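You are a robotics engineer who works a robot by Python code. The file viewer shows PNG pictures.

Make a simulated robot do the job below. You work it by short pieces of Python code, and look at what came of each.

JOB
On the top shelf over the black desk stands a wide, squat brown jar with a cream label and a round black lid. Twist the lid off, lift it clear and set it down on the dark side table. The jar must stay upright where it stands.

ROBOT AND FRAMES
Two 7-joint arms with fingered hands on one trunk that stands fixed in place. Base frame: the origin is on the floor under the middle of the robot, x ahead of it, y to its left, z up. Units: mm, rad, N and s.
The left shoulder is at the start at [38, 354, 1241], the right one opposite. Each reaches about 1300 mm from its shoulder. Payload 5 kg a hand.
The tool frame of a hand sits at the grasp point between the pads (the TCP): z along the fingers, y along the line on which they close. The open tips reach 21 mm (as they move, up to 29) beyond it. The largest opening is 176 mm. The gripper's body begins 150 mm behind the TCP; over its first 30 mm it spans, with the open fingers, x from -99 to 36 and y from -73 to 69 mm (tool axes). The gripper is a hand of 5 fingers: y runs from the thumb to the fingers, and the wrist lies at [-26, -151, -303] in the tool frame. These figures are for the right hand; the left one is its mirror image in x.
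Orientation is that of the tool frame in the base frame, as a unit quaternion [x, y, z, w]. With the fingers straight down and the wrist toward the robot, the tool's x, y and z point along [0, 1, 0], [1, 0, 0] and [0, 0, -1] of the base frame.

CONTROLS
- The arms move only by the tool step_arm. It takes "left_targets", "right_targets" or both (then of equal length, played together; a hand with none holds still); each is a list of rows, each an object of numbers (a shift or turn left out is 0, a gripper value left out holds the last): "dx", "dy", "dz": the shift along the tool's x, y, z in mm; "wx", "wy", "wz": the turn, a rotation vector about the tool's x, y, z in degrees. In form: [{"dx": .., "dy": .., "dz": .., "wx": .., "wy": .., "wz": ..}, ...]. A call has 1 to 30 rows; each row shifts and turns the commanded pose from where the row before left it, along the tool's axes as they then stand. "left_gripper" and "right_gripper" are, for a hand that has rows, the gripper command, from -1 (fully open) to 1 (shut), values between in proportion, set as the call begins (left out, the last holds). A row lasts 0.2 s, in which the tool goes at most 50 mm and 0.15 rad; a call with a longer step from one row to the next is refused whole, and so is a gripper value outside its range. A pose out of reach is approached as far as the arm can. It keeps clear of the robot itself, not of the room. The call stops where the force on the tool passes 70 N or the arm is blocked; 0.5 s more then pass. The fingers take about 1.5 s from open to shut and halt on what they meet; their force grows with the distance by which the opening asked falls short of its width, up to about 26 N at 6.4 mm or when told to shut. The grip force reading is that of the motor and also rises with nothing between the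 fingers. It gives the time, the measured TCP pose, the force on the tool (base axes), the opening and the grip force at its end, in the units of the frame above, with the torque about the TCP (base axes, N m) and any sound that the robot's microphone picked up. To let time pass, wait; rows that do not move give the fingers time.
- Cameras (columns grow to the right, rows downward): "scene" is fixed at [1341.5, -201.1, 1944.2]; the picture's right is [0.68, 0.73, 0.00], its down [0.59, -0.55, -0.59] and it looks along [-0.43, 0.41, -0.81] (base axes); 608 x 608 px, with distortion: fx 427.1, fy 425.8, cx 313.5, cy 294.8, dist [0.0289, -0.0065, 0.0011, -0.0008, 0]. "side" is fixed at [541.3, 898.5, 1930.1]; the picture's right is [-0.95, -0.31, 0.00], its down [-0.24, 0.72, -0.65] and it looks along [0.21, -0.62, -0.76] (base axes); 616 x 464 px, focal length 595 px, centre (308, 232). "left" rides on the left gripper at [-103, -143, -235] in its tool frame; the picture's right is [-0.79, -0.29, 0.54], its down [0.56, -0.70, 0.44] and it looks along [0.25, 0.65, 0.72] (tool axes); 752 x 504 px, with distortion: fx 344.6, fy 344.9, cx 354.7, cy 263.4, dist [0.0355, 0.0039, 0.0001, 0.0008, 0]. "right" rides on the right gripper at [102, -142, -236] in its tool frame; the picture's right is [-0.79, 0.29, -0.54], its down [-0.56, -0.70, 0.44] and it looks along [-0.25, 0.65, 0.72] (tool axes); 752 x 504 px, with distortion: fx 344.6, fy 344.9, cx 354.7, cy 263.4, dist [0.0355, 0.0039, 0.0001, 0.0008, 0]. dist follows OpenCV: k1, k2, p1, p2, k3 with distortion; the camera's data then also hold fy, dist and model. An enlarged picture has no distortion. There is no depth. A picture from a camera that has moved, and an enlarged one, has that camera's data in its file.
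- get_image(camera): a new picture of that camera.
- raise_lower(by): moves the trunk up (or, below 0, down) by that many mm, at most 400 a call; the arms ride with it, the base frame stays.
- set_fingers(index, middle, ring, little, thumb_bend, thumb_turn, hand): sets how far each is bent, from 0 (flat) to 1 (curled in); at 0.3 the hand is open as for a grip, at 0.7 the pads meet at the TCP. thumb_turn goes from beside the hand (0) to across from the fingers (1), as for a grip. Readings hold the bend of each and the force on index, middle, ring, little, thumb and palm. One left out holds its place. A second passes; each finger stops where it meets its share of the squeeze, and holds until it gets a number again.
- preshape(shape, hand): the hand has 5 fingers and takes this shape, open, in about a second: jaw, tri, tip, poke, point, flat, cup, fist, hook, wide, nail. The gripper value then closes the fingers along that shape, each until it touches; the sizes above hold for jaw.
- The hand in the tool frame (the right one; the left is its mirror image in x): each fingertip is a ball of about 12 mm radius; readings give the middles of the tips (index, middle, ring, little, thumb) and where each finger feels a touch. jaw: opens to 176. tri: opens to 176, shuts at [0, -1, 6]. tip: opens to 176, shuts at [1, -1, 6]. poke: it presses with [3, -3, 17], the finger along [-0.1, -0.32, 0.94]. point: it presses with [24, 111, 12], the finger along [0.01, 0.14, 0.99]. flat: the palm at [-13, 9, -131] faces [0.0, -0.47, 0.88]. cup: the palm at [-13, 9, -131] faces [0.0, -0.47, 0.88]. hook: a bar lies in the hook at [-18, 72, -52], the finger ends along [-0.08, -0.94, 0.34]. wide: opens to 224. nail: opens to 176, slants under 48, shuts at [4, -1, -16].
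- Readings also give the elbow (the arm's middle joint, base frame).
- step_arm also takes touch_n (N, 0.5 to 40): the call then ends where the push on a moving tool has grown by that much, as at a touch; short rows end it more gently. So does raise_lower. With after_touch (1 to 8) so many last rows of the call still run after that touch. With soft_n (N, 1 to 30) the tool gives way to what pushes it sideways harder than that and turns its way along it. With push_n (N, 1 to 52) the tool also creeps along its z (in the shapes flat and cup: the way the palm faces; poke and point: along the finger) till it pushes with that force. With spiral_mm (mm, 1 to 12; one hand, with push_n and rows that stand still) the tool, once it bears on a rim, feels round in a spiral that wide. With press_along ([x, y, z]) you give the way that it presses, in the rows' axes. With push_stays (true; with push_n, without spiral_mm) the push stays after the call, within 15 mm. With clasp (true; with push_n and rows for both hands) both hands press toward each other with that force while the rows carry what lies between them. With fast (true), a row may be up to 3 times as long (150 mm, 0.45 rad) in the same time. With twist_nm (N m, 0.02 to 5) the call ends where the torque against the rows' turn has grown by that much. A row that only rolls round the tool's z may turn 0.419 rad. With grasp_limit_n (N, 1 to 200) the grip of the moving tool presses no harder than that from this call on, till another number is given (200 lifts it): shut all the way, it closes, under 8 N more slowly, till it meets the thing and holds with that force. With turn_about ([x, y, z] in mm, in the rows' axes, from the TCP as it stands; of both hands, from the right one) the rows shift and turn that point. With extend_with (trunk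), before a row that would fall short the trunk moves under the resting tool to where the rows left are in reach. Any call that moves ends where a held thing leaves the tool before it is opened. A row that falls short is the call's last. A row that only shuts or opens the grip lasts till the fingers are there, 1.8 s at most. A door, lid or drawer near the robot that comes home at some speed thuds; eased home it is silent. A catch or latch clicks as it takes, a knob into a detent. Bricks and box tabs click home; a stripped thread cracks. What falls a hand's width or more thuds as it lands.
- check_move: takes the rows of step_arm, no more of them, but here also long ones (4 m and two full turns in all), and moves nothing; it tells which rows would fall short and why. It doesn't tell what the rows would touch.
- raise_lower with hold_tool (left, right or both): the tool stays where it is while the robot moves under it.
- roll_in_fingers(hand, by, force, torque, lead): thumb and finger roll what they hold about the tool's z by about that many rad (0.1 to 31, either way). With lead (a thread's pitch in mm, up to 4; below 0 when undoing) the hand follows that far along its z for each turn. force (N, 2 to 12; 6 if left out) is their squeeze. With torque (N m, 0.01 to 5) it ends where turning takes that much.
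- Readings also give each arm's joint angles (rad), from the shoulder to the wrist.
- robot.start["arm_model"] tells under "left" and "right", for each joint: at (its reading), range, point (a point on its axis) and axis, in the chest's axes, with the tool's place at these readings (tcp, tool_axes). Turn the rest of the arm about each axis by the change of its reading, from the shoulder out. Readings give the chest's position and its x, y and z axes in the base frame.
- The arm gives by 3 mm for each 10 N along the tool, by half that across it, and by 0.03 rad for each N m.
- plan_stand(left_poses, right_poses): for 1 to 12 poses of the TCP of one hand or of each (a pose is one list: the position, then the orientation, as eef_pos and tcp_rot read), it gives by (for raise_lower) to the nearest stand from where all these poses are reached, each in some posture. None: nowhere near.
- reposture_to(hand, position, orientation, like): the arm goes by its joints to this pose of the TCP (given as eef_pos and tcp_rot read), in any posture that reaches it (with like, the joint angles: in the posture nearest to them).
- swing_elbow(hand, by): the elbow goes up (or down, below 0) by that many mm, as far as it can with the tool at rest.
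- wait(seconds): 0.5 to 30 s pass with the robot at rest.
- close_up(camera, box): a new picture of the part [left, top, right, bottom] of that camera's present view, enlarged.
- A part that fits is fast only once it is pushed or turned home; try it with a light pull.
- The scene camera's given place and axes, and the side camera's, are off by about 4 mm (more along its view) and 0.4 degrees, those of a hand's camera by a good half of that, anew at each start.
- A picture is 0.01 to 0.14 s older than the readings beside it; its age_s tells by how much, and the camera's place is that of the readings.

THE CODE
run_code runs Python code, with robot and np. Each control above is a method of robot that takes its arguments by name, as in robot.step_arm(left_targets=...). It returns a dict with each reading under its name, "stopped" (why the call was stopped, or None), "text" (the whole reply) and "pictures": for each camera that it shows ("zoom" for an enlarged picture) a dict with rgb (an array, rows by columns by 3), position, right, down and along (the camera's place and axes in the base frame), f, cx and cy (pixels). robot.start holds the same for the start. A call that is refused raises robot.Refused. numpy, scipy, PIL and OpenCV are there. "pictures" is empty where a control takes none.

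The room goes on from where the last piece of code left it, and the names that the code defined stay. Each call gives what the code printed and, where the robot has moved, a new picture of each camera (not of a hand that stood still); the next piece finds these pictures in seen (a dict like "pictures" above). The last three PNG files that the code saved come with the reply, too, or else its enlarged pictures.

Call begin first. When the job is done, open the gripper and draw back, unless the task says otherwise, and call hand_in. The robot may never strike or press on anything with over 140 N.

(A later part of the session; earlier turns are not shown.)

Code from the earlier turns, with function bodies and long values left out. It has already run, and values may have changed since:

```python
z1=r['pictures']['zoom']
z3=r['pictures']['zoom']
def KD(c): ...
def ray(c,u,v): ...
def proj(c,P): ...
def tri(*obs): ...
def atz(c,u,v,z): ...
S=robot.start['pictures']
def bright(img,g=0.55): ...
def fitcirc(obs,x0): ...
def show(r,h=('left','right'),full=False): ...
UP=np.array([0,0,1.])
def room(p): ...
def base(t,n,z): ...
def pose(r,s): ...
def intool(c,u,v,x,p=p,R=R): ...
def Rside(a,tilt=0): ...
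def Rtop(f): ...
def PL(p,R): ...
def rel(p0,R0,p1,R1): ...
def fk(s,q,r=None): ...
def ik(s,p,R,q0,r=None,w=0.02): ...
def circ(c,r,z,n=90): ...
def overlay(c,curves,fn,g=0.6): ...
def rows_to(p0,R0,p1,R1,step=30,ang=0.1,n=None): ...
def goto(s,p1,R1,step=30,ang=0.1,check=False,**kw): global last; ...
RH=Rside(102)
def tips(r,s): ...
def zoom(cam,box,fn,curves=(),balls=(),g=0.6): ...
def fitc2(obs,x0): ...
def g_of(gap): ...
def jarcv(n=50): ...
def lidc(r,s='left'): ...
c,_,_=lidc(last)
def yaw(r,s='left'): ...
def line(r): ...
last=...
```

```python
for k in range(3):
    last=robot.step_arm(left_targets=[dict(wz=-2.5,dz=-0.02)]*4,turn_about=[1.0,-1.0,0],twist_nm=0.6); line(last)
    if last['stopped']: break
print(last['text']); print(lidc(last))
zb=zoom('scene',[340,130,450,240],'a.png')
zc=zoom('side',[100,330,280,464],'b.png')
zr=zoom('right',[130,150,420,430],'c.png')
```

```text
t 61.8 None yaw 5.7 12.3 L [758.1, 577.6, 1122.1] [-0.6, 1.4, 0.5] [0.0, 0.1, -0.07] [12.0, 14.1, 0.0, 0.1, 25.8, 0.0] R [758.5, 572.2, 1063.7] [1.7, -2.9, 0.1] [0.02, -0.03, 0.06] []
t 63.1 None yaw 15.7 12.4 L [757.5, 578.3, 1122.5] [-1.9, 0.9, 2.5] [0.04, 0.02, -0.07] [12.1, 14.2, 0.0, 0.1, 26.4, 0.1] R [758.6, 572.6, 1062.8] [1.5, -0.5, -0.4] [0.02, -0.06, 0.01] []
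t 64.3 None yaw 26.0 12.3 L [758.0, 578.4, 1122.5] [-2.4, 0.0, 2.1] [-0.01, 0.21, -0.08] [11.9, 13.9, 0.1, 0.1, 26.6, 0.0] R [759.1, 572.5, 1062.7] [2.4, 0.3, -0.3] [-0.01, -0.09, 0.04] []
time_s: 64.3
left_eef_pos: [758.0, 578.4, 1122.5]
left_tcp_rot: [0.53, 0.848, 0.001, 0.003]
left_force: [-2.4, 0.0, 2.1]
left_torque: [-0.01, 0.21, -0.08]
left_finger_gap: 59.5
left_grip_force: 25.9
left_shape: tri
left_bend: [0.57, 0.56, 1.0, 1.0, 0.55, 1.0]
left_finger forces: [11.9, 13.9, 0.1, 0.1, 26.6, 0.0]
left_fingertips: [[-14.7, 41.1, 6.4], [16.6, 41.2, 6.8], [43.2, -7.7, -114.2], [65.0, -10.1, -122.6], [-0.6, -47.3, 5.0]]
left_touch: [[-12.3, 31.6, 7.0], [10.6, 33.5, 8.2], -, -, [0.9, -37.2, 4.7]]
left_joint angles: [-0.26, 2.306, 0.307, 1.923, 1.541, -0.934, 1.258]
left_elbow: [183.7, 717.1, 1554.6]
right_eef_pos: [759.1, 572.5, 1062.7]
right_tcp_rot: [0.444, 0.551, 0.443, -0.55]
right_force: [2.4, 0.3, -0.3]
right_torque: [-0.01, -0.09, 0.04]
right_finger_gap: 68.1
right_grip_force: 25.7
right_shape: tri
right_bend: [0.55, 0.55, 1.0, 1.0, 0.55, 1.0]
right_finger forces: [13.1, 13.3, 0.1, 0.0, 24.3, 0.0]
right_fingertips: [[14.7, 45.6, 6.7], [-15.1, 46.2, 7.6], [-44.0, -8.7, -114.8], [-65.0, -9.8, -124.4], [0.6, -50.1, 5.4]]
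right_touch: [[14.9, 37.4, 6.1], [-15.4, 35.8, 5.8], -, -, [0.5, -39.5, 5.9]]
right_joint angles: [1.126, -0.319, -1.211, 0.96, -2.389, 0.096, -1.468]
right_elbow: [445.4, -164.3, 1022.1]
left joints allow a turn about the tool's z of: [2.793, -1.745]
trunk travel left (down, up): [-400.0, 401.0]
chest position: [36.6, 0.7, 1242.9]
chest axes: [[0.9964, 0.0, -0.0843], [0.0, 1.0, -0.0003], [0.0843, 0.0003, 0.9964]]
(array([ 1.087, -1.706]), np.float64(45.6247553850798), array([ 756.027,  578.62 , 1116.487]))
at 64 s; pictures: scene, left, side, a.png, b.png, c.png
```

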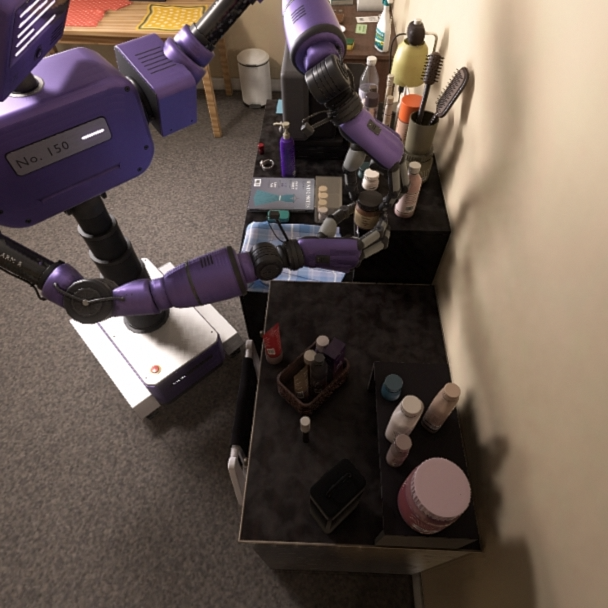

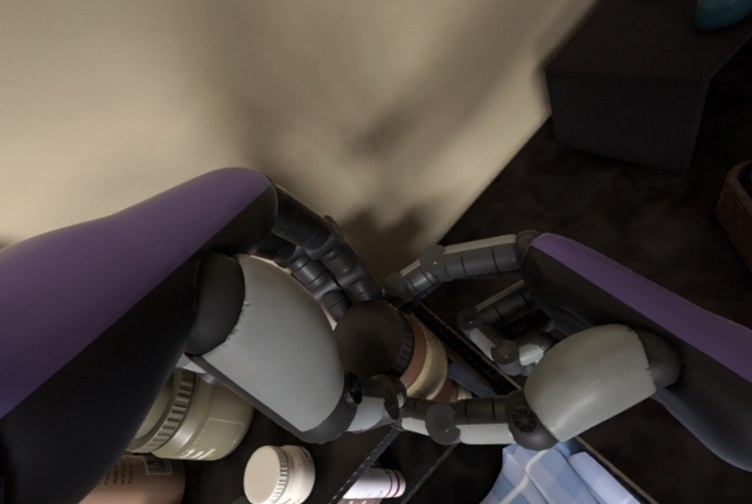

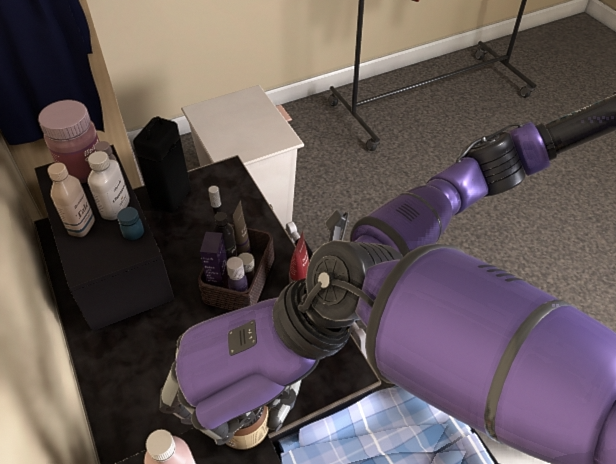

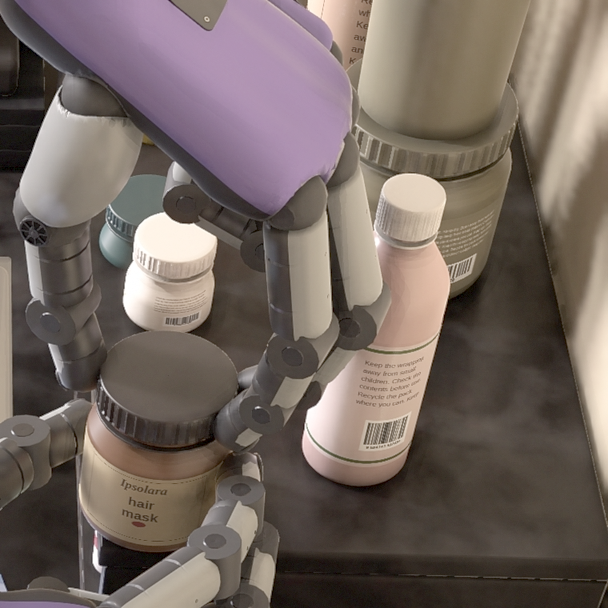

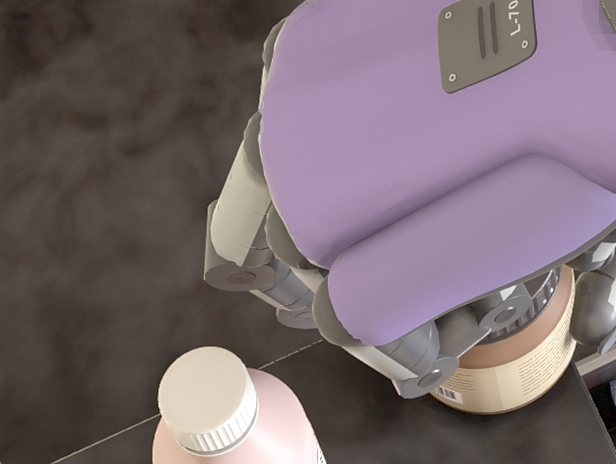

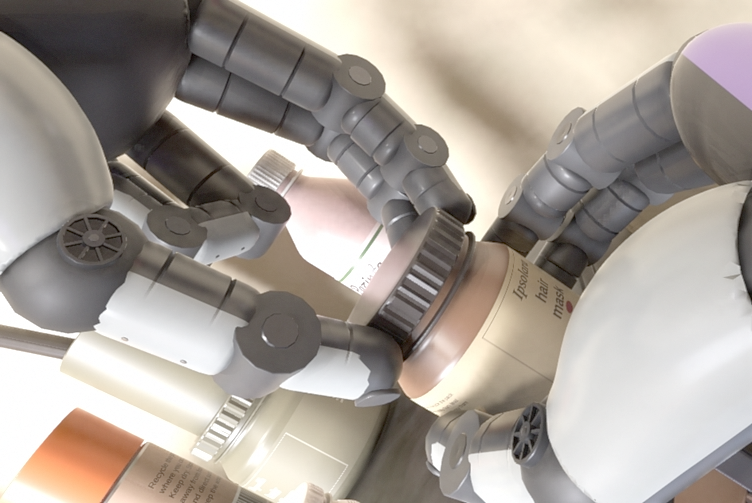

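```python
J=np.array([756.4,578.0,0]); turned=64.
def stroke(z,f0=-45,f1=25,grip=14):
    global last,turned
    last=robot.step_arm(left_targets=[{}]*4,left_gripper=g_of(83)); line(last)
    R0=Rtop(f0); p0=J+UP*z-R0.apply([0,-1.2,0])
    r=goto('left',p0,R0,ang=0.08); line(r)
    if r['stopped']: return False
    last=robot.wait(seconds=0.5)
    if np.linalg.norm(pose(last,'left')[0]-p0)>1.5: goto('left',p0,R0)
    last=robot.step_arm(left_targets=[{}]*7,left_gripper=1,grasp_limit_n=grip); line(last); print(lidc(last),last.get('left_touch'))
    y0=yaw(last); n=int(round((f1-f0)/3.5))
    for k in range(2):
        last=robot.step_arm(left_targets=[dict(wz=-3.5,dz=-0.03)]*(n//2),turn_about=[0.5,-1.2,0],twist_nm=0.6); line(last)
        if last['stopped']: break
    turned+=yaw(last)-y0; print('turned',turned)
    return not last['stopped']
stroke(1121.8)
zb=zoom('scene',[340,160,430,250],'a.png')
zr=zoom('right',[230,240,390,400],'c.png')
```

```text
t 66.0 None yaw 25.8 12.2 L [758.3, 578.8, 1121.4] [-0.9, 0.9, 0.5] [-0.01, 0.03, 0.01] [0.1, 0.0, 0.1, 0.0, 0.0, 0.1] R [759.1, 571.8, 1063.4] [-0.7, 0.4, 0.5] [-0.01, -0.03, 0.01] []
t 69.7 None yaw -45.5 12.2 L [757.6, 575.3, 1121.2] [0.3, -0.4, -0.6] [0.11, -0.05, 0.03] [0.0, 0.1, 0.0, 0.1, 0.0, 0.0] R [759.3, 571.7, 1063.4] [-0.2, 0.5, 1.3] [0.05, -0.07, 0.05] []
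t 73.2 None yaw -44.6 12.2 L [757.5, 579.0, 1122.7] [-0.2, 0.0, 0.2] [0.0, -0.01, 0.04] [6.5, 5.1, 0.0, 0.0, 12.1, 0.0] R [759.2, 571.7, 1063.4] [0.3, 0.4, 0.7] [0.0, -0.03, -0.01] []
(array([1.444, 0.049]), np.float64(46.36530637644133), array([ 758.549,  579.994, 1116.7  ])) [[-11.2, 35.6, 5.9], [10.5, 34.9, 5.6], None, None, [-0.3, -33.3, 5.3]]
t 75.7 None yaw -9.8 12.2 L [758.0, 579.2, 1123.1] [-3.9, -0.8, 1.9] [-0.07, 0.12, -0.08] [6.4, 3.7, 0.1, 0.1, 14.2, 0.0] R [758.9, 571.8, 1063.6] [3.3, -0.3, -0.4] [-0.05, 0.02, 0.03] []
t 78.2 None yaw 25.3 12.2 L [757.7, 577.9, 1122.9] [-1.9, -1.5, 0.0] [-0.15, 0.03, -0.07] [6.2, 3.9, 0.0, 0.0, 13.4, 0.1] R [759.9, 573.7, 1063.3] [2.3, 2.3, -0.4] [-0.02, -0.01, 0.01] []
turned 133.9
at 78 s; pictures: scene, left, side, a.png, c.png
```

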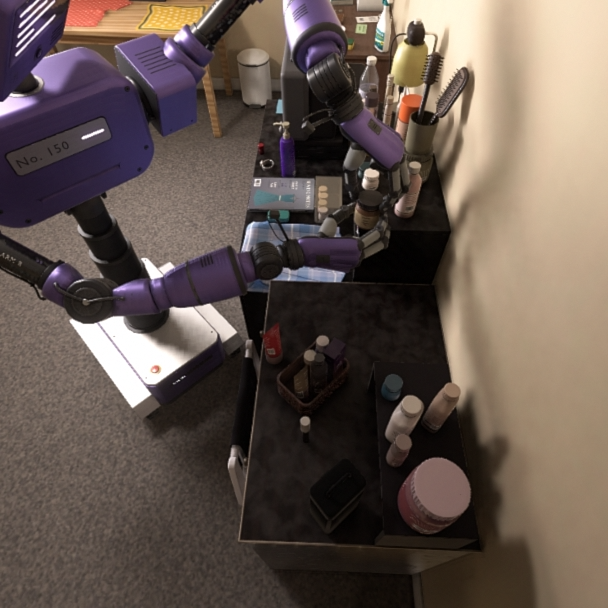

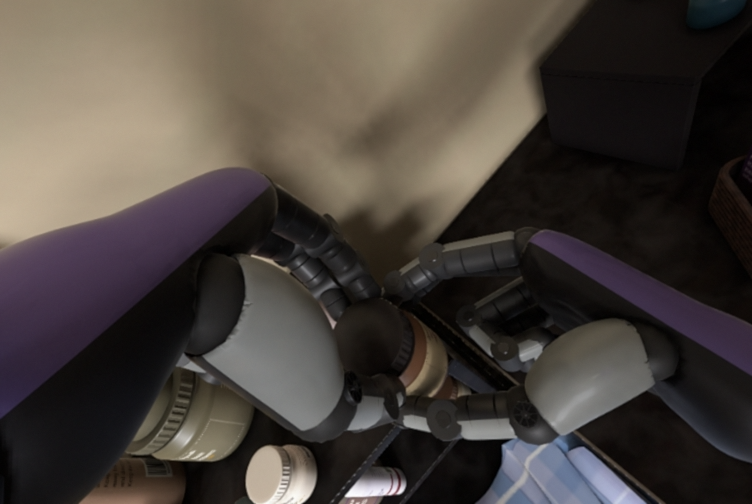

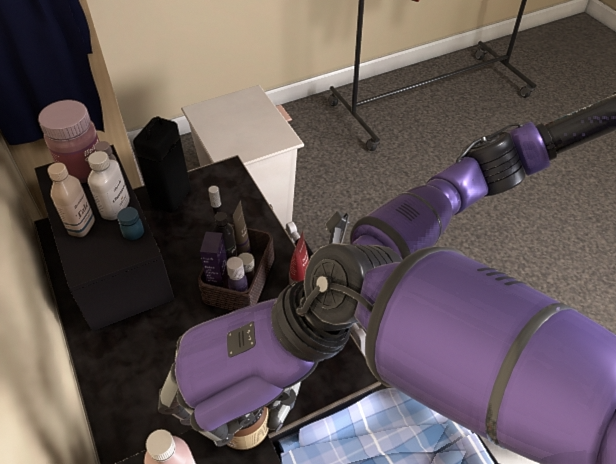

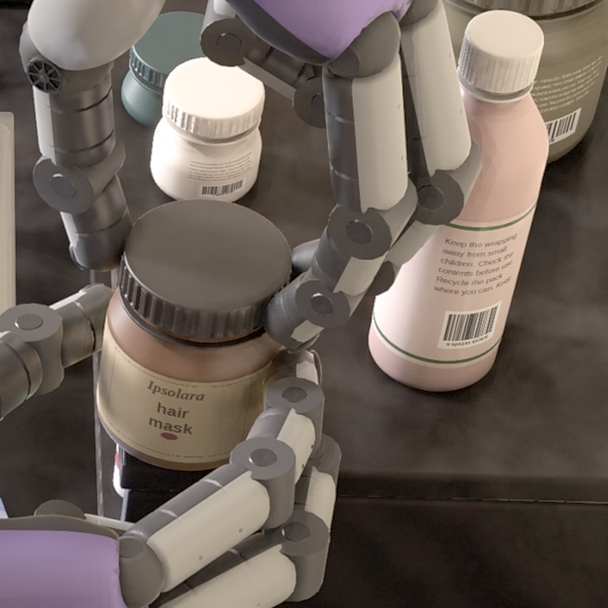

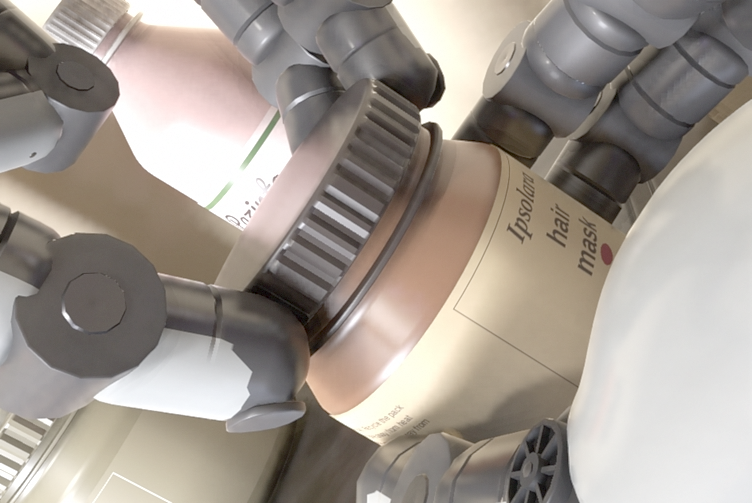

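```python
J=np.array([757.0,578.5,0])
ok=stroke(1122.5)
zr=zoom('right',[230,240,390,400],'b.png')
if ok: ok=stroke(1123.2)
zb=zoom('scene',[340,160,430,250],'a.png')
zr=zoom('right',[230,240,390,400],'c.png')
```

```text
t 80.0 None yaw 25.3 12.2 L [757.7, 578.4, 1123.5] [-0.3, 0.6, -0.4] [-0.02, 0.02, 0.01] [0.0, 0.0, 0.1, 0.0, 0.0, 0.0] R [760.0, 573.2, 1063.2] [0.2, 0.2, -0.6] [0.01, -0.03, 0.01] []
t 83.7 None yaw -45.6 12.1 L [757.7, 579.5, 1118.3] [0.5, 0.4, 0.2] [-0.06, 0.03, 0.0] [0.0, 0.1, 0.0, 0.1, 0.0, 0.0] R [759.9, 572.3, 1062.7] [-0.2, 0.0, -1.2] [0.1, -0.04, 0.03] []
t 87.1 None yaw -45.3 12.1 L [758.0, 577.2, 1122.9] [0.0, -0.2, -1.0] [-0.02, 0.0, 0.0] [7.1, 5.8, 0.0, 0.1, 12.6, 0.0] R [759.5, 572.3, 1062.5] [-0.7, -0.9, -0.3] [0.01, -0.11, 0.0] []
(array([-1.537, -2.052]), np.float64(46.8799751992082), array([ 755.48 ,  577.573, 1116.893])) [[-13.4, 33.8, 7.7], [12.4, 31.9, 7.0], None, None, [-2.1, -36.6, 4.9]]
t 89.5 None yaw -10.0 12.2 L [757.9, 577.6, 1123.2] [-2.7, 1.2, -1.0] [0.02, 0.08, -0.07] [6.5, 5.3, 0.1, 0.0, 14.4, 0.0] R [758.3, 571.2, 1063.3] [1.0, -0.5, 0.2] [-0.01, 0.02, 0.06] []
t 92.0 None yaw 24.9 12.3 L [758.7, 578.3, 1124.1] [-3.5, 0.6, 0.7] [-0.11, 0.12, -0.07] [6.2, 5.3, 0.0, 0.0, 14.8, 0.0] R [758.7, 571.3, 1063.3] [3.2, -0.6, -0.2] [0.01, 0.05, 0.06] []
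turned 204.1
t 93.7 None yaw 24.9 12.2 L [759.1, 578.2, 1123.7] [0.9, -0.2, 0.0] [0.01, -0.03, -0.02] [0.0, 0.0, 0.0, 0.0, 0.1, 0.1] R [758.4, 571.6, 1063.3] [0.9, -0.7, -0.5] [0.0, 0.0, 0.02] []
t 97.4 None yaw -45.2 12.1 L [755.8, 578.2, 1124.0] [0.1, 1.1, -0.3] [0.0, -0.01, 0.02] [0.0, 0.0, 0.0, 0.0, 0.0, 0.0] R [758.6, 571.6, 1063.3] [0.6, 1.0, 0.3] [-0.01, -0.02, -0.03] []
t 100.3 None yaw -44.7 12.1 L [758.5, 578.6, 1122.8] [1.8, 0.2, -0.2] [0.01, -0.04, 0.07] [7.9, 7.0, 0.0, 0.0, 13.9, 0.1] R [758.8, 571.6, 1063.4] [-0.1, 0.6, 0.1] [0.07, -0.08, -0.05] []
(array([ 0.506, -1.194]), np.float64(46.41489528968239), array([ 758.029,  579.809, 1116.8  ])) [[-13.9, 34.4, 6.4], [10.8, 33.8, 6.6], None, None, [0.8, -35.3, 5.1]]
t 102.8 None yaw -10.2 12.3 L [757.1, 578.6, 1124.1] [-2.4, 0.6, 0.7] [0.1, 0.18, -0.07] [6.8, 5.5, 0.0, 0.0, 14.5, 0.0] R [758.0, 571.5, 1063.5] [1.2, -1.8, 0.4] [0.02, -0.06, 0.12] []
t 105.1 None yaw 25.0 12.2 L [757.0, 579.0, 1124.6] [-2.2, -0.2, 1.1] [0.04, 0.06, -0.03] [7.0, 5.9, 0.0, 0.1, 14.1, 0.1] R [758.6, 571.5, 1063.4] [2.5, 0.6, 0.3] [0.02, 0.0, 0.02] []
turned 273.8
at 105 s; pictures: scene, side, b.png, a.png, c.png
```

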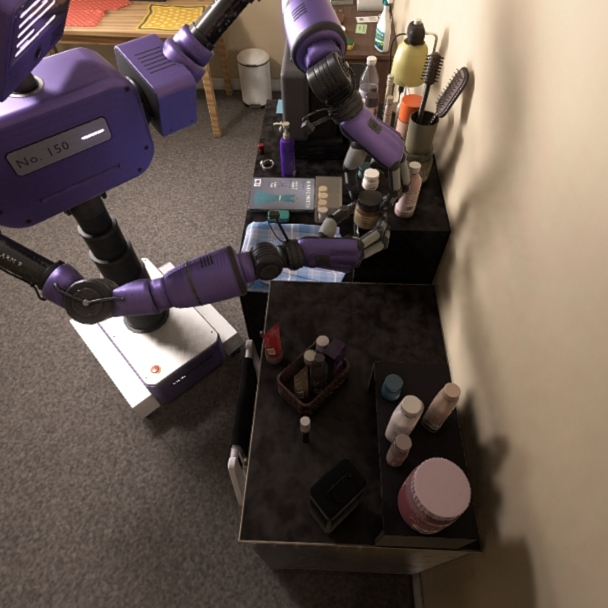

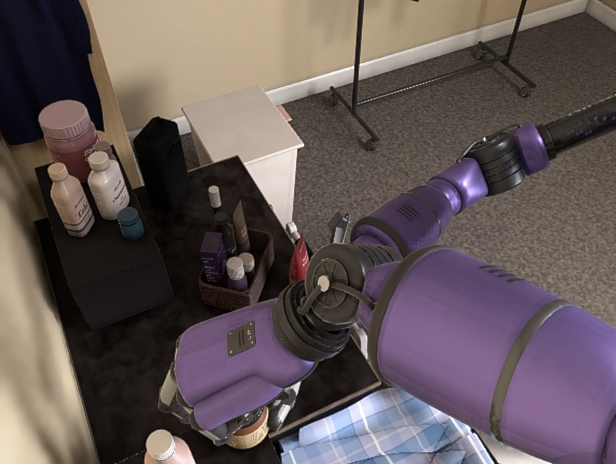

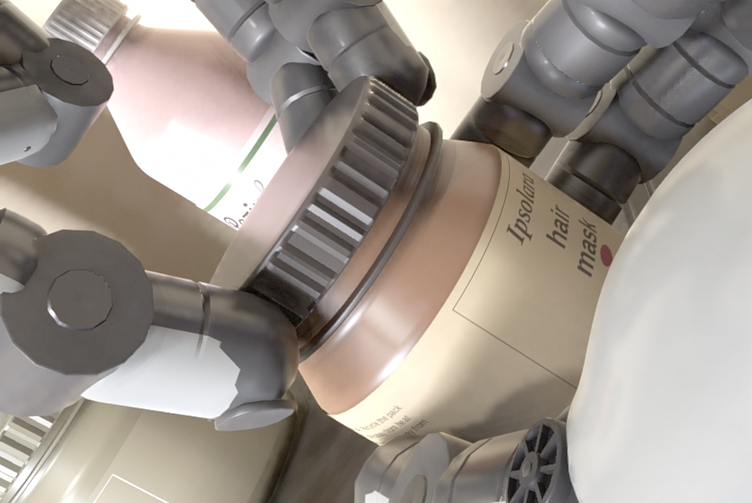

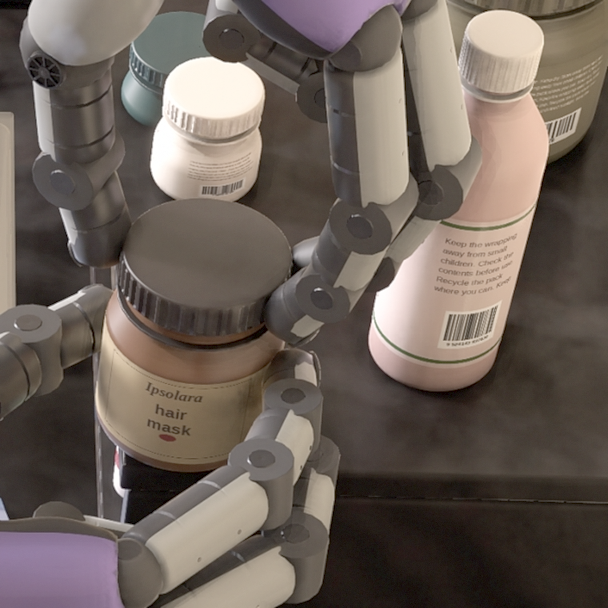

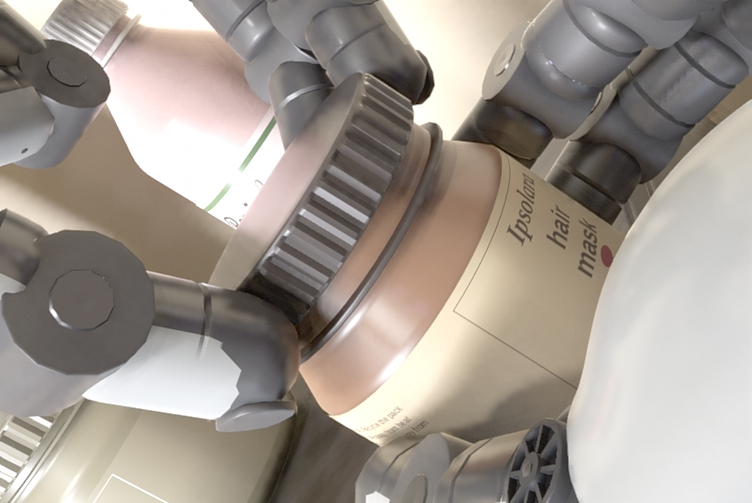

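```python
last=robot.wait(seconds=0.6); line(last); print(last['left_mean force'],last['right_mean force'])
last=robot.step_arm(left_targets=[dict(dz=-0.7)]*8,touch_n=3); line(last)
last=robot.wait(seconds=0.6); line(last); print(last['left_mean force'],last['right_mean force'])
zr=zoom('right',[230,240,390,400],'c.png')
```

```text
t 105.7 None yaw 24.8 12.0 L [756.8, 579.0, 1124.5] [-2.6, -0.9, 1.9] [-0.01, 0.07, -0.01] [7.1, 5.8, 0.0, 0.0, 14.2, 0.0] R [758.5, 571.5, 1063.5] [1.2, 0.2, -0.2] [0.0, -0.01, 0.0] []
[-2.16, -0.22, 1.39] [1.37, 0.25, 0.23]
t 107.5 None yaw 24.8 12.1 L [758.0, 579.7, 1129.1] [-0.3, 0.4, -0.3] [-0.04, -0.02, 0.03] [7.1, 7.0, 0.0, 0.0, 13.7, 0.0] R [758.6, 571.7, 1063.5] [1.3, 1.0, -0.2] [0.03, 0.01, -0.04] []
t 108.1 None yaw 24.8 12.1 L [758.0, 579.8, 1129.2] [-0.8, -0.6, -0.2] [-0.03, -0.02, 0.03] [7.1, 7.0, 0.0, 0.0, 13.8, 0.0] R [758.6, 571.7, 1063.5] [-0.3, 1.8, 0.6] [0.01, 0.01, 0.02] []
[-0.83, -0.53, -0.31] [1.11, 0.88, -0.1]
at 108 s; pictures: scene, left, side, c.png
```

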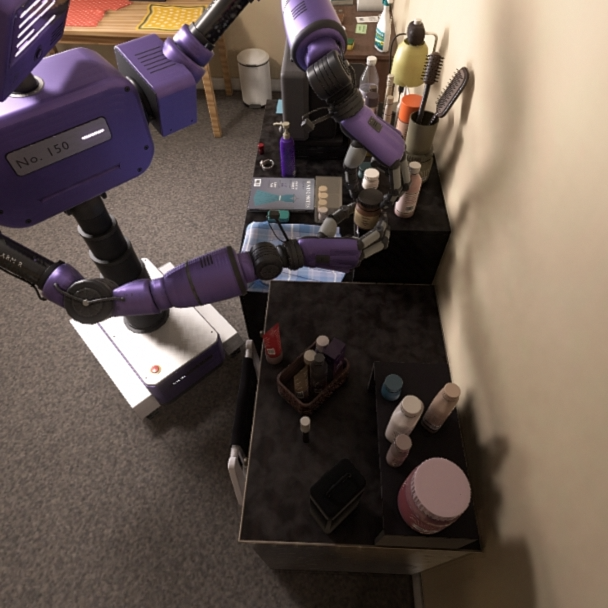

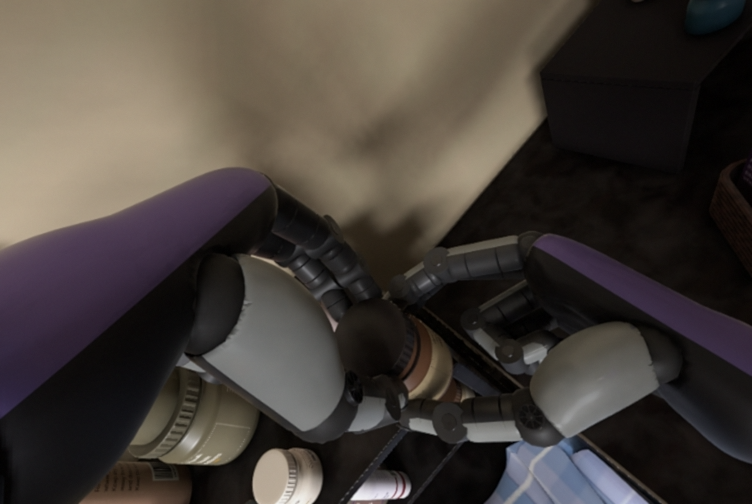

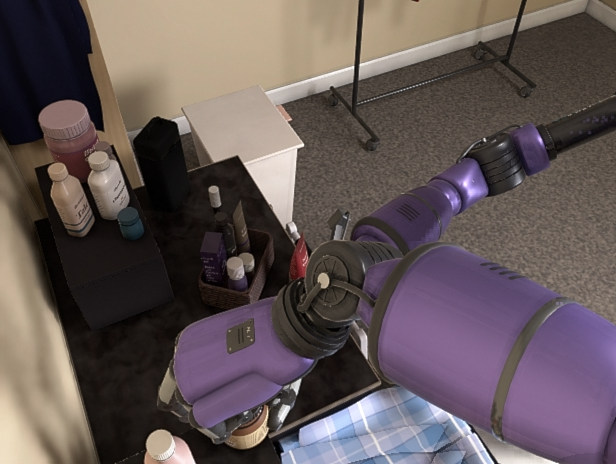

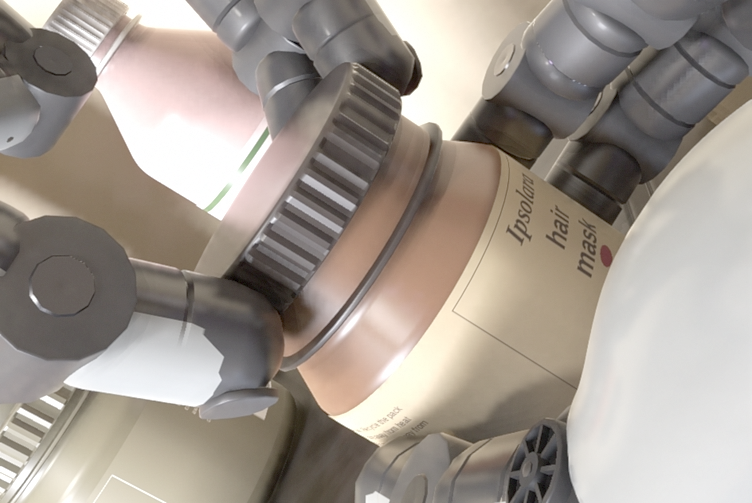

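```python
last=robot.step_arm(left_targets=[dict(dz=-2.5)]*8,touch_n=4); line(last)
zr=zoom('right',[190,200,390,400],'b.png',(),tips(last,'left')[[0,1,4]])
if not last['stopped']:
    last=robot.step_arm(left_targets=[dict(dz=-12)]*10,touch_n=5); line(last)
last=robot.wait(seconds=0.6); line(last); print(last['left_mean force'],last['right_mean force'])
zb=zoom('scene',[330,130,450,250],'a.png')
zl=zoom('left',[290,240,530,460],'c.png')
```

```text
t 110.0 None yaw 24.8 12.1 L [758.0, 579.3, 1149.1] [-1.0, -0.5, 0.5] [-0.01, -0.03, -0.01] [7.0, 7.7, 0.0, 0.0, 13.6, 0.0] R [758.6, 571.5, 1063.3] [0.0, 0.5, -0.4] [-0.02, 0.01, 0.0] []
t 115.3 None yaw 24.7 12.1 L [757.4, 578.3, 1269.4] [-1.3, 0.0, -0.6] [0.04, -0.02, -0.02] [8.1, 7.5, 0.0, 0.0, 14.5, 0.0] R [758.5, 571.5, 1063.2] [0.2, 0.6, -0.4] [-0.01, -0.04, 0.0] []
t 115.9 None yaw 24.7 12.1 L [757.6, 578.3, 1269.0] [0.4, 0.1, 0.3] [-0.01, 0.05, -0.02] [8.0, 7.5, 0.0, 0.1, 14.5, 0.1] R [758.6, 571.5, 1063.2] [0.7, 0.3, -0.2] [-0.02, -0.03, 0.02] []
[0.06, -0.22, -0.05] [-0.46, 0.02, -0.25]
at 116 s; pictures: scene, left, side, b.png, a.png, c.png
```

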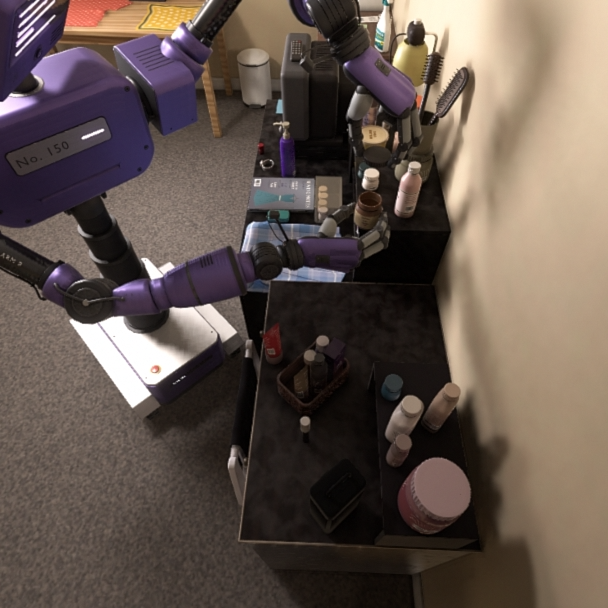

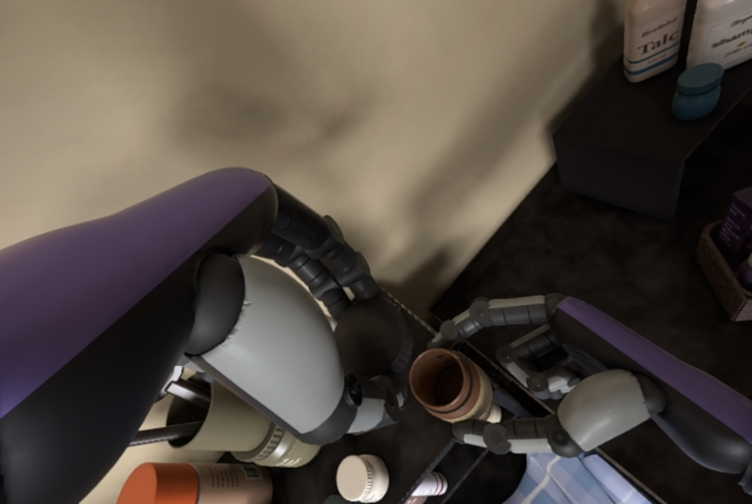

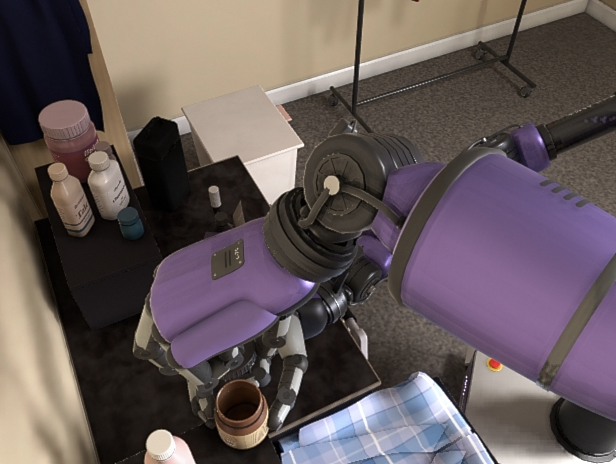

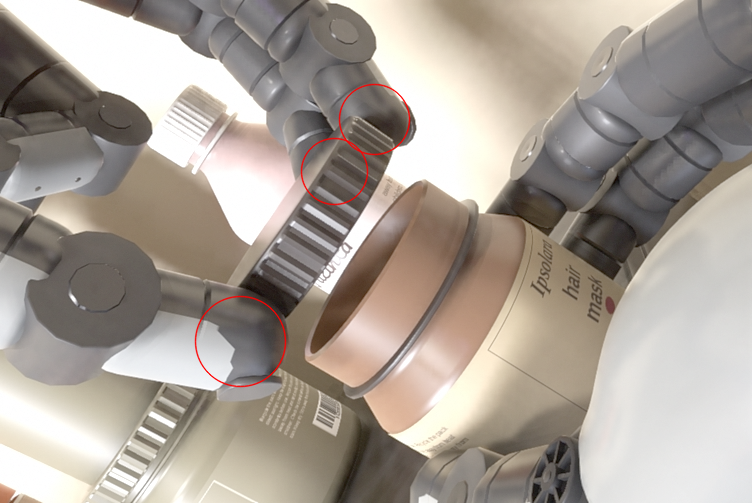

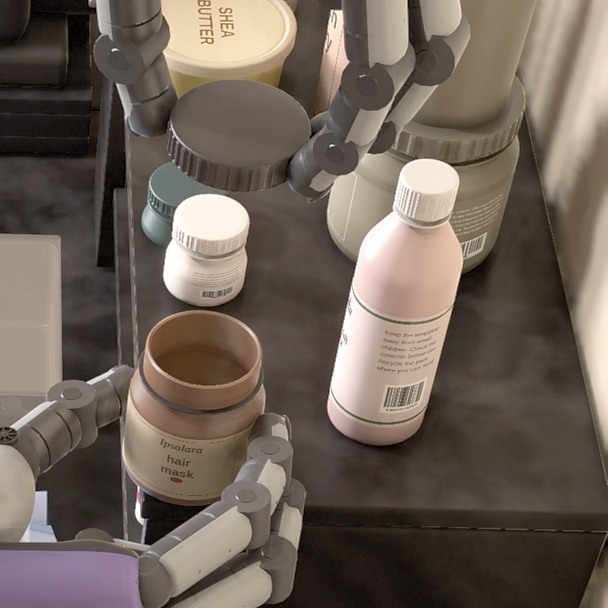

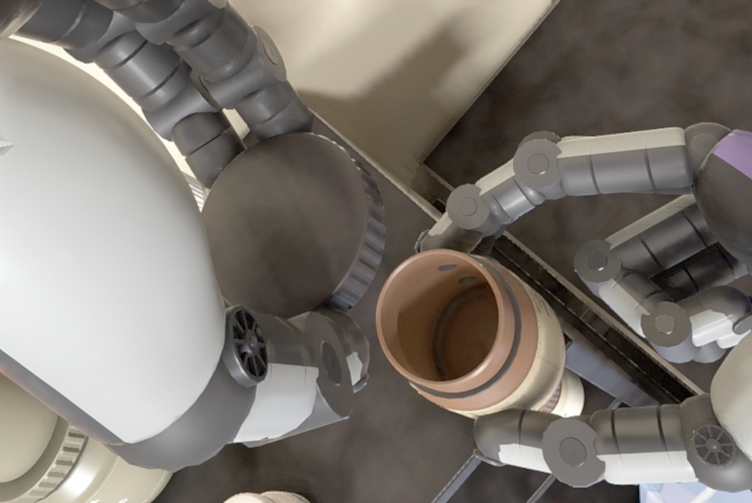

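```python
last=robot.step_arm(right_targets=[{}]*4,right_gripper=1,grasp_limit_n=4); show(last,['right'])
last=robot.step_arm(right_targets=[{}]*4,right_gripper=g_of(88)); show(last,['right'])
last=robot.step_arm(right_targets=[{}]*4,right_gripper=g_of(122)); show(last,['right'])
last=robot.step_arm(right_targets=[dict(dz=-10,dx=0.5)]*10,touch_n=3); show(last)
zb=zoom('scene',[330,170,420,260],'a.png')
zr=zoom('right',[200,290,400,490],'b.png')
```

```text
t 117.1 stopped None
right {'eef_pos': [758.5, 571.7, 1063.2], 'tcp_rot': [0.444, 0.55, 0.444, -0.55], 'force': [0.0, 0.7, -0.3], 'torque': [-0.03, -0.04, -0.01], 'finger_gap': 70.0, 'grip_force': 4.4, 'finger forces': [3.3, 3.2, 0.0, 0.0, 6.1, 0.0]}
t 118.9 stopped None
right {'eef_pos': [758.5, 571.5, 1063.5], 'tcp_rot': [0.445, 0.55, 0.444, -0.55], 'force': [-0.5, -0.8, 0.2], 'torque': [0.03, 0.01, -0.05], 'finger_gap': 88.0, 'grip_force': 0.1, 'finger forces': [0.0, 0.1, 0.1, 0.0, 0.1, 0.0]}
t 120.4 stopped None
right {'eef_pos': [758.5, 571.5, 1063.5], 'tcp_rot': [0.445, 0.55, 0.444, -0.55], 'force': [-0.7, 0.0, 0.0], 'torque': [0.04, -0.03, -0.04], 'finger_gap': 122.9, 'grip_force': 0.1, 'finger forces': [0.0, 0.0, 0.0, 0.1, 0.0, 0.0]}
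t 125.3 stopped None
left {'eef_pos': [757.5, 578.2, 1269.1], 'tcp_rot': [0.539, 0.842, 0.002, -0.002], 'force': [0.3, 1.0, 0.9], 'torque': [0.02, 0.0, 0.04], 'finger_gap': 61.9, 'grip_force': 14.0, 'finger forces': [8.0, 6.5, 0.0, 0.1, 13.8, 0.1]}
right {'eef_pos': [780.7, 472.6, 1068.5], 'tcp_rot': [-0.445, -0.55, -0.444, 0.55], 'force': [-0.9, 0.0, -0.1], 'torque': [0.03, -0.01, -0.01], 'finger_gap': 122.9, 'grip_force': 0.1, 'finger forces': [0.0, 0.1, 0.0, 0.0, 0.0, 0.0]}
at 125 s; pictures: scene, right, side, a.png, b.png
```

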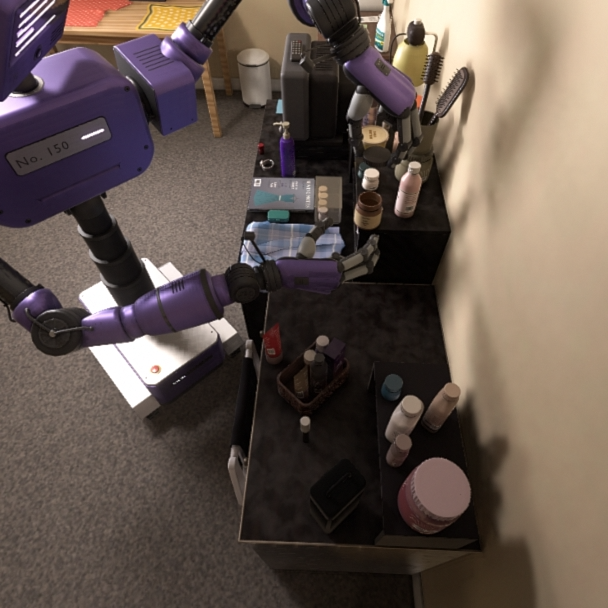

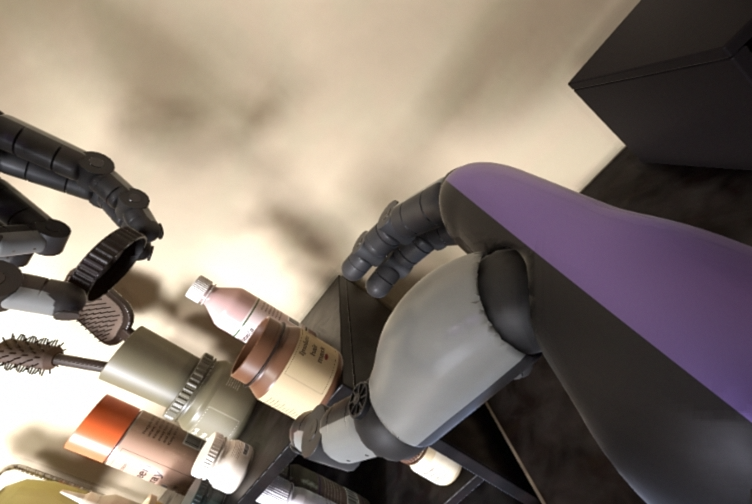

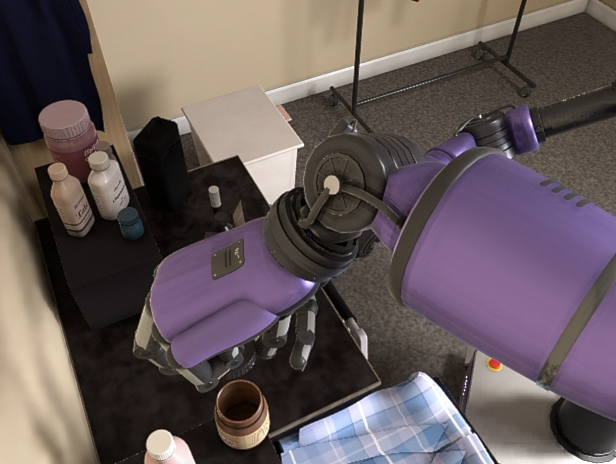

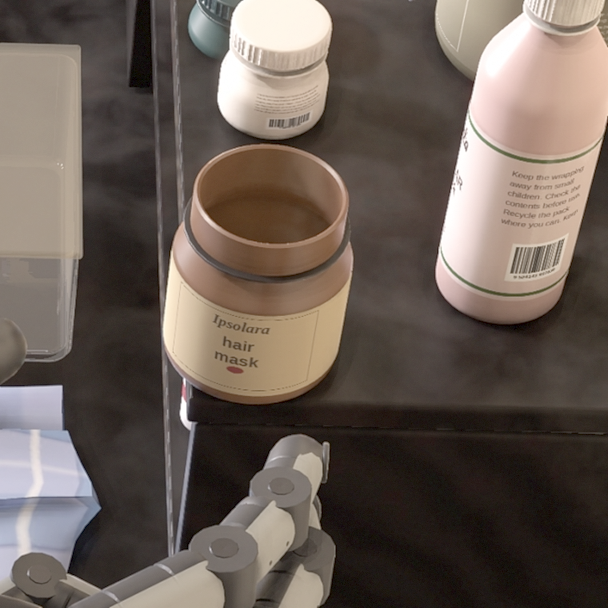

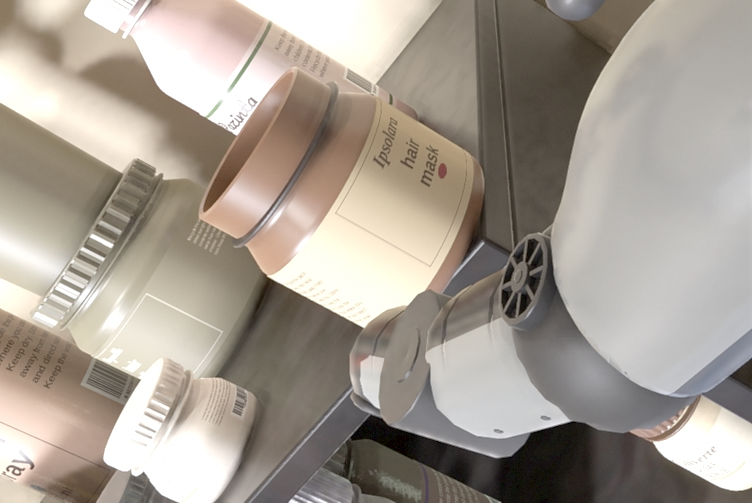

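```python
r=goto('right',[791,420,1130],RH,step=20); show(r,['right'])
print(goto('right',[811,25,1330],Rtop(0),check=True)['text'])
r=goto('right',[811,25,1330],Rtop(0)); show(r,['right'],full=True)
print(goto('right',[790,-170,1330],Rtop(0),check=True)['text'])
```

```text
t 126.8 stopped None
right {'eef_pos': [790.1, 422.0, 1128.8], 'tcp_rot': [0.447, 0.549, 0.445, -0.548], 'force': [-0.2, 0.9, -1.3], 'torque': [0.18, 0.03, -0.02], 'finger_gap': 123.0, 'grip_force': 0.2, 'finger forces': [0.1, 0.0, 0.1, 0.0, 0.0, 0.0]}
every row is in reach
right fingertips at the last pose, as now bent (base frame): [[884.0, 41.0, 1324.0], [884.0, 10.0, 1324.0], [797.0, -19.0, 1428.0], [796.0, -39.0, 1439.0], [736.0, 24.0, 1325.0]]
t 131.2 stopped None
right {'eef_pos': [809.4, 24.5, 1332.0], 'tcp_rot': [0.706, 0.708, 0.002, 0.0], 'force': [-0.5, 0.3, -0.1], 'torque': [-0.03, 0.01, 0.04], 'finger_gap': 123.3, 'grip_force': 0.0, 'finger forces': [0.0, 0.0, 0.0, 0.0, 0.1, 0.0], 'bend': [0.42, 0.42, 0.95, 0.96, 0.43, 0.99], 'fingertips': [[15.7, 73.2, 7.4], [-15.7, 73.1, 7.3], [-42.2, -12.8, -96.9], [-63.4, -14.2, -107.9], [0.7, -75.5, 6.0]], 'joint angles': [2.182, 0.183, -1.496, 1.335, -1.698, 1.588, -1.995], 'elbow': [461.5, -408.0, 1502.6]}
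every row is in reach
right fingertips at the last pose, as now bent (base frame): [[864.0, -154.0, 1322.0], [864.0, -185.0, 1322.0], [778.0, -213.0, 1426.0], [777.0, -233.0, 1437.0], [716.0, -170.0, 1323.0]]
at 131 s; pictures: scene, right, side
```

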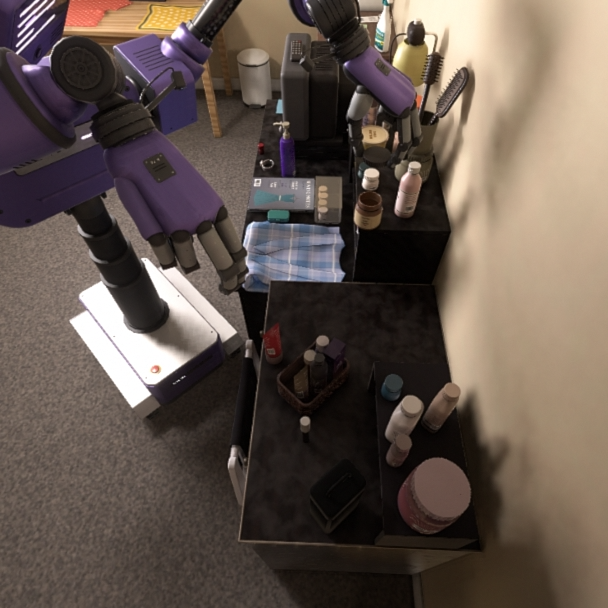

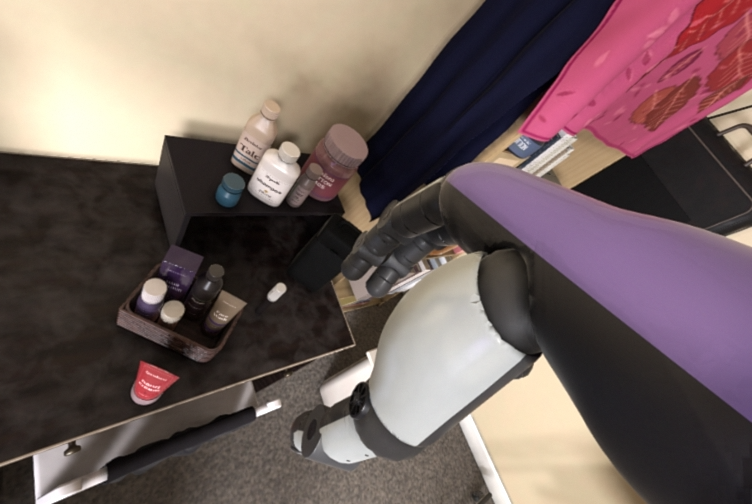

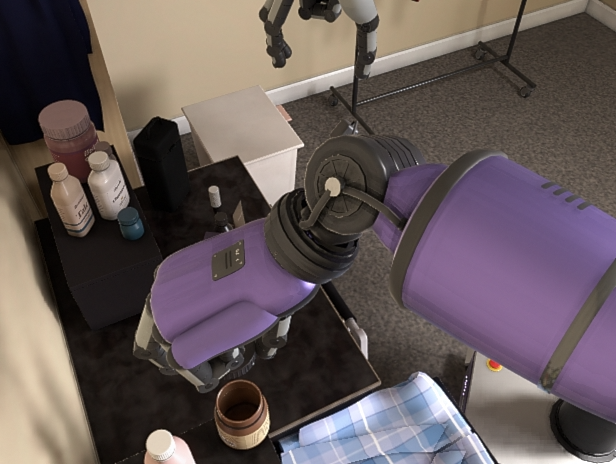

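```python
print('rack',atz(S['side'],373,146,0),atz(S['side'],527,95,0))
r=goto('right',[790,-150,1330],Rtop(0)); last=robot.wait(seconds=0.5); show(last,['right'],full=True)
for nm,u,v in [('basket corner',350,362),('basket',322,345),('riser',370,392),('tube',274,360),('edge',350,282)]: print(nm,room(atz(S['scene'],u,v,797)).round())
PT=base(205,-70,0); print(PT,proj(S['scene'],PT+UP*797))
for f in (25,40):
    rows=rows_to(*pose(last,'left'),PT+UP*1269,Rtop(f))+[dict(dz=46)]*10
    print(f,robot.check_move(left_targets=rows)['text'])
    q=np.array(last['left_joint angles'])
    for z in (1269,1100,950,815):
        q,e=ik('left',PT+UP*z,Rtop(f),q); print(z,q,round(e,3),[room(x).round().tolist() for x in fk('left',q)[2][3:]])
```

```text
rack [  938.649 -1311.962     0.   ] [  258.828 -1970.887     0.   ]
t 134.0 stopped None
right {'eef_pos': [791.2, -151.4, 1328.5], 'tcp_rot': [0.708, 0.706, 0.0, 0.001], 'force': [-0.2, 0.2, -0.5], 'torque': [0.03, 0.0, 0.03], 'finger_gap': 123.3, 'grip_force': 0.0, 'finger forces': [0.0, 0.0, 0.0, 0.0, 0.0, 0.0], 'bend': [0.42, 0.42, 0.95, 0.96, 0.43, 0.99], 'fingertips': [[15.7, 73.2, 7.4], [-15.7, 73.1, 7.3], [-42.2, -12.8, -96.9], [-63.4, -14.2, -107.9], [0.7, -75.5, 6.0]], 'joint angles': [2.175, 0.506, -1.475, 1.59, -1.682, 1.611, -2.065], 'elbow': [426.2, -564.0, 1475.7]}
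basket corner [368. -48. 797.]
basket [ 313. -132.  797.]
riser [461.   7. 797.]
tube [ 368. -275.  797.]
edge [ 64. -42. 797.]
[852.459 384.046   0.   ] [[342.089 316.265]]
25 every row is in reach
left fingertips at the last pose, as now bent (base frame): [[899.0, 391.0, 800.0], [886.0, 418.0, 800.0], [827.0, 422.0, 923.0], [818.0, 441.0, 931.0], [811.0, 366.0, 802.0]]
1269 [-0.6    2.556  0.875  1.528  1.688 -1.262  1.206] 0.0 [[-326.0, -286.0, 1565.0], [-182.0, -241.0, 1584.0], [129.0, -203.0, 1572.0], [140.0, -172.0, 1528.0]]
1100 [-0.73   2.513  0.793  1.709  1.484 -1.108  1.441] 0.0 [[-317.0, -250.0, 1515.0], [-171.0, -214.0, 1493.0], [129.0, -203.0, 1403.0], [140.0, -172.0, 1359.0]]
950 [-0.901  2.518  0.736  1.765  1.262 -1.002  1.652] 0.0 [[-286.0, -220.0, 1456.0], [-147.0, -192.0, 1400.0], [129.0, -203.0, 1253.0], [140.0, -172.0, 1209.0]]
815 [-1.093  2.548  0.707  1.732  1.056 -0.932  1.829] 0.0 [[-248.0, -199.0, 1385.0], [-121.0, -177.0, 1305.0], [129.0, -203.0, 1118.0], [140.0, -172.0, 1074.0]]
40 left hand would fall short: row 18 (row 18: joint 1, 2 at its end (1 is at the shoulder); short by 13.0 mm and 0.0 rad; another posture of the arm reaches the last pose; with extend_with the robot looks for a place from which the rows are in reach)
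left fingertips at the last pose, as now bent (base frame): [[896.0, 403.0, 800.0], [876.0, 426.0, 800.0], [819.0, 414.0, 922.0], [805.0, 430.0, 931.0], [817.0, 356.0, 802.0]]
1269 [-0.755  2.556  1.105  1.478  1.528 -1.551  1.448] 0.001 [[-292.0, -258.0, 1524.0], [-147.0, -225.0, 1553.0], [166.0, -218.0, 1572.0], [169.0, -185.0, 1528.0]]
1100 [-0.894  2.5    1.03   1.659  1.383 -1.418  1.653] 0.0 [[-292.0, -223.0, 1465.0], [-142.0, -199.0, 1456.0], [166.0, -218.0, 1403.0], [169.0, -185.0, 1359.0]]
950 [-1.054  2.5    0.961  1.715  1.223 -1.306  1.817] 0.0 [[-271.0, -201.0, 1403.0], [-126.0, -183.0, 1363.0], [166.0, -218.0, 1253.0], [169.0, -185.0, 1209.0]]
815 [-1.142  2.556  0.794  1.709  1.111 -1.119  1.991] 0.101 [[-238.0, -197.0, 1369.0], [-106.0, -179.0, 1295.0], [152.0, -215.0, 1122.0], [156.0, -182.0, 1078.0]]
at 134 s; pictures: scene, right, side
```

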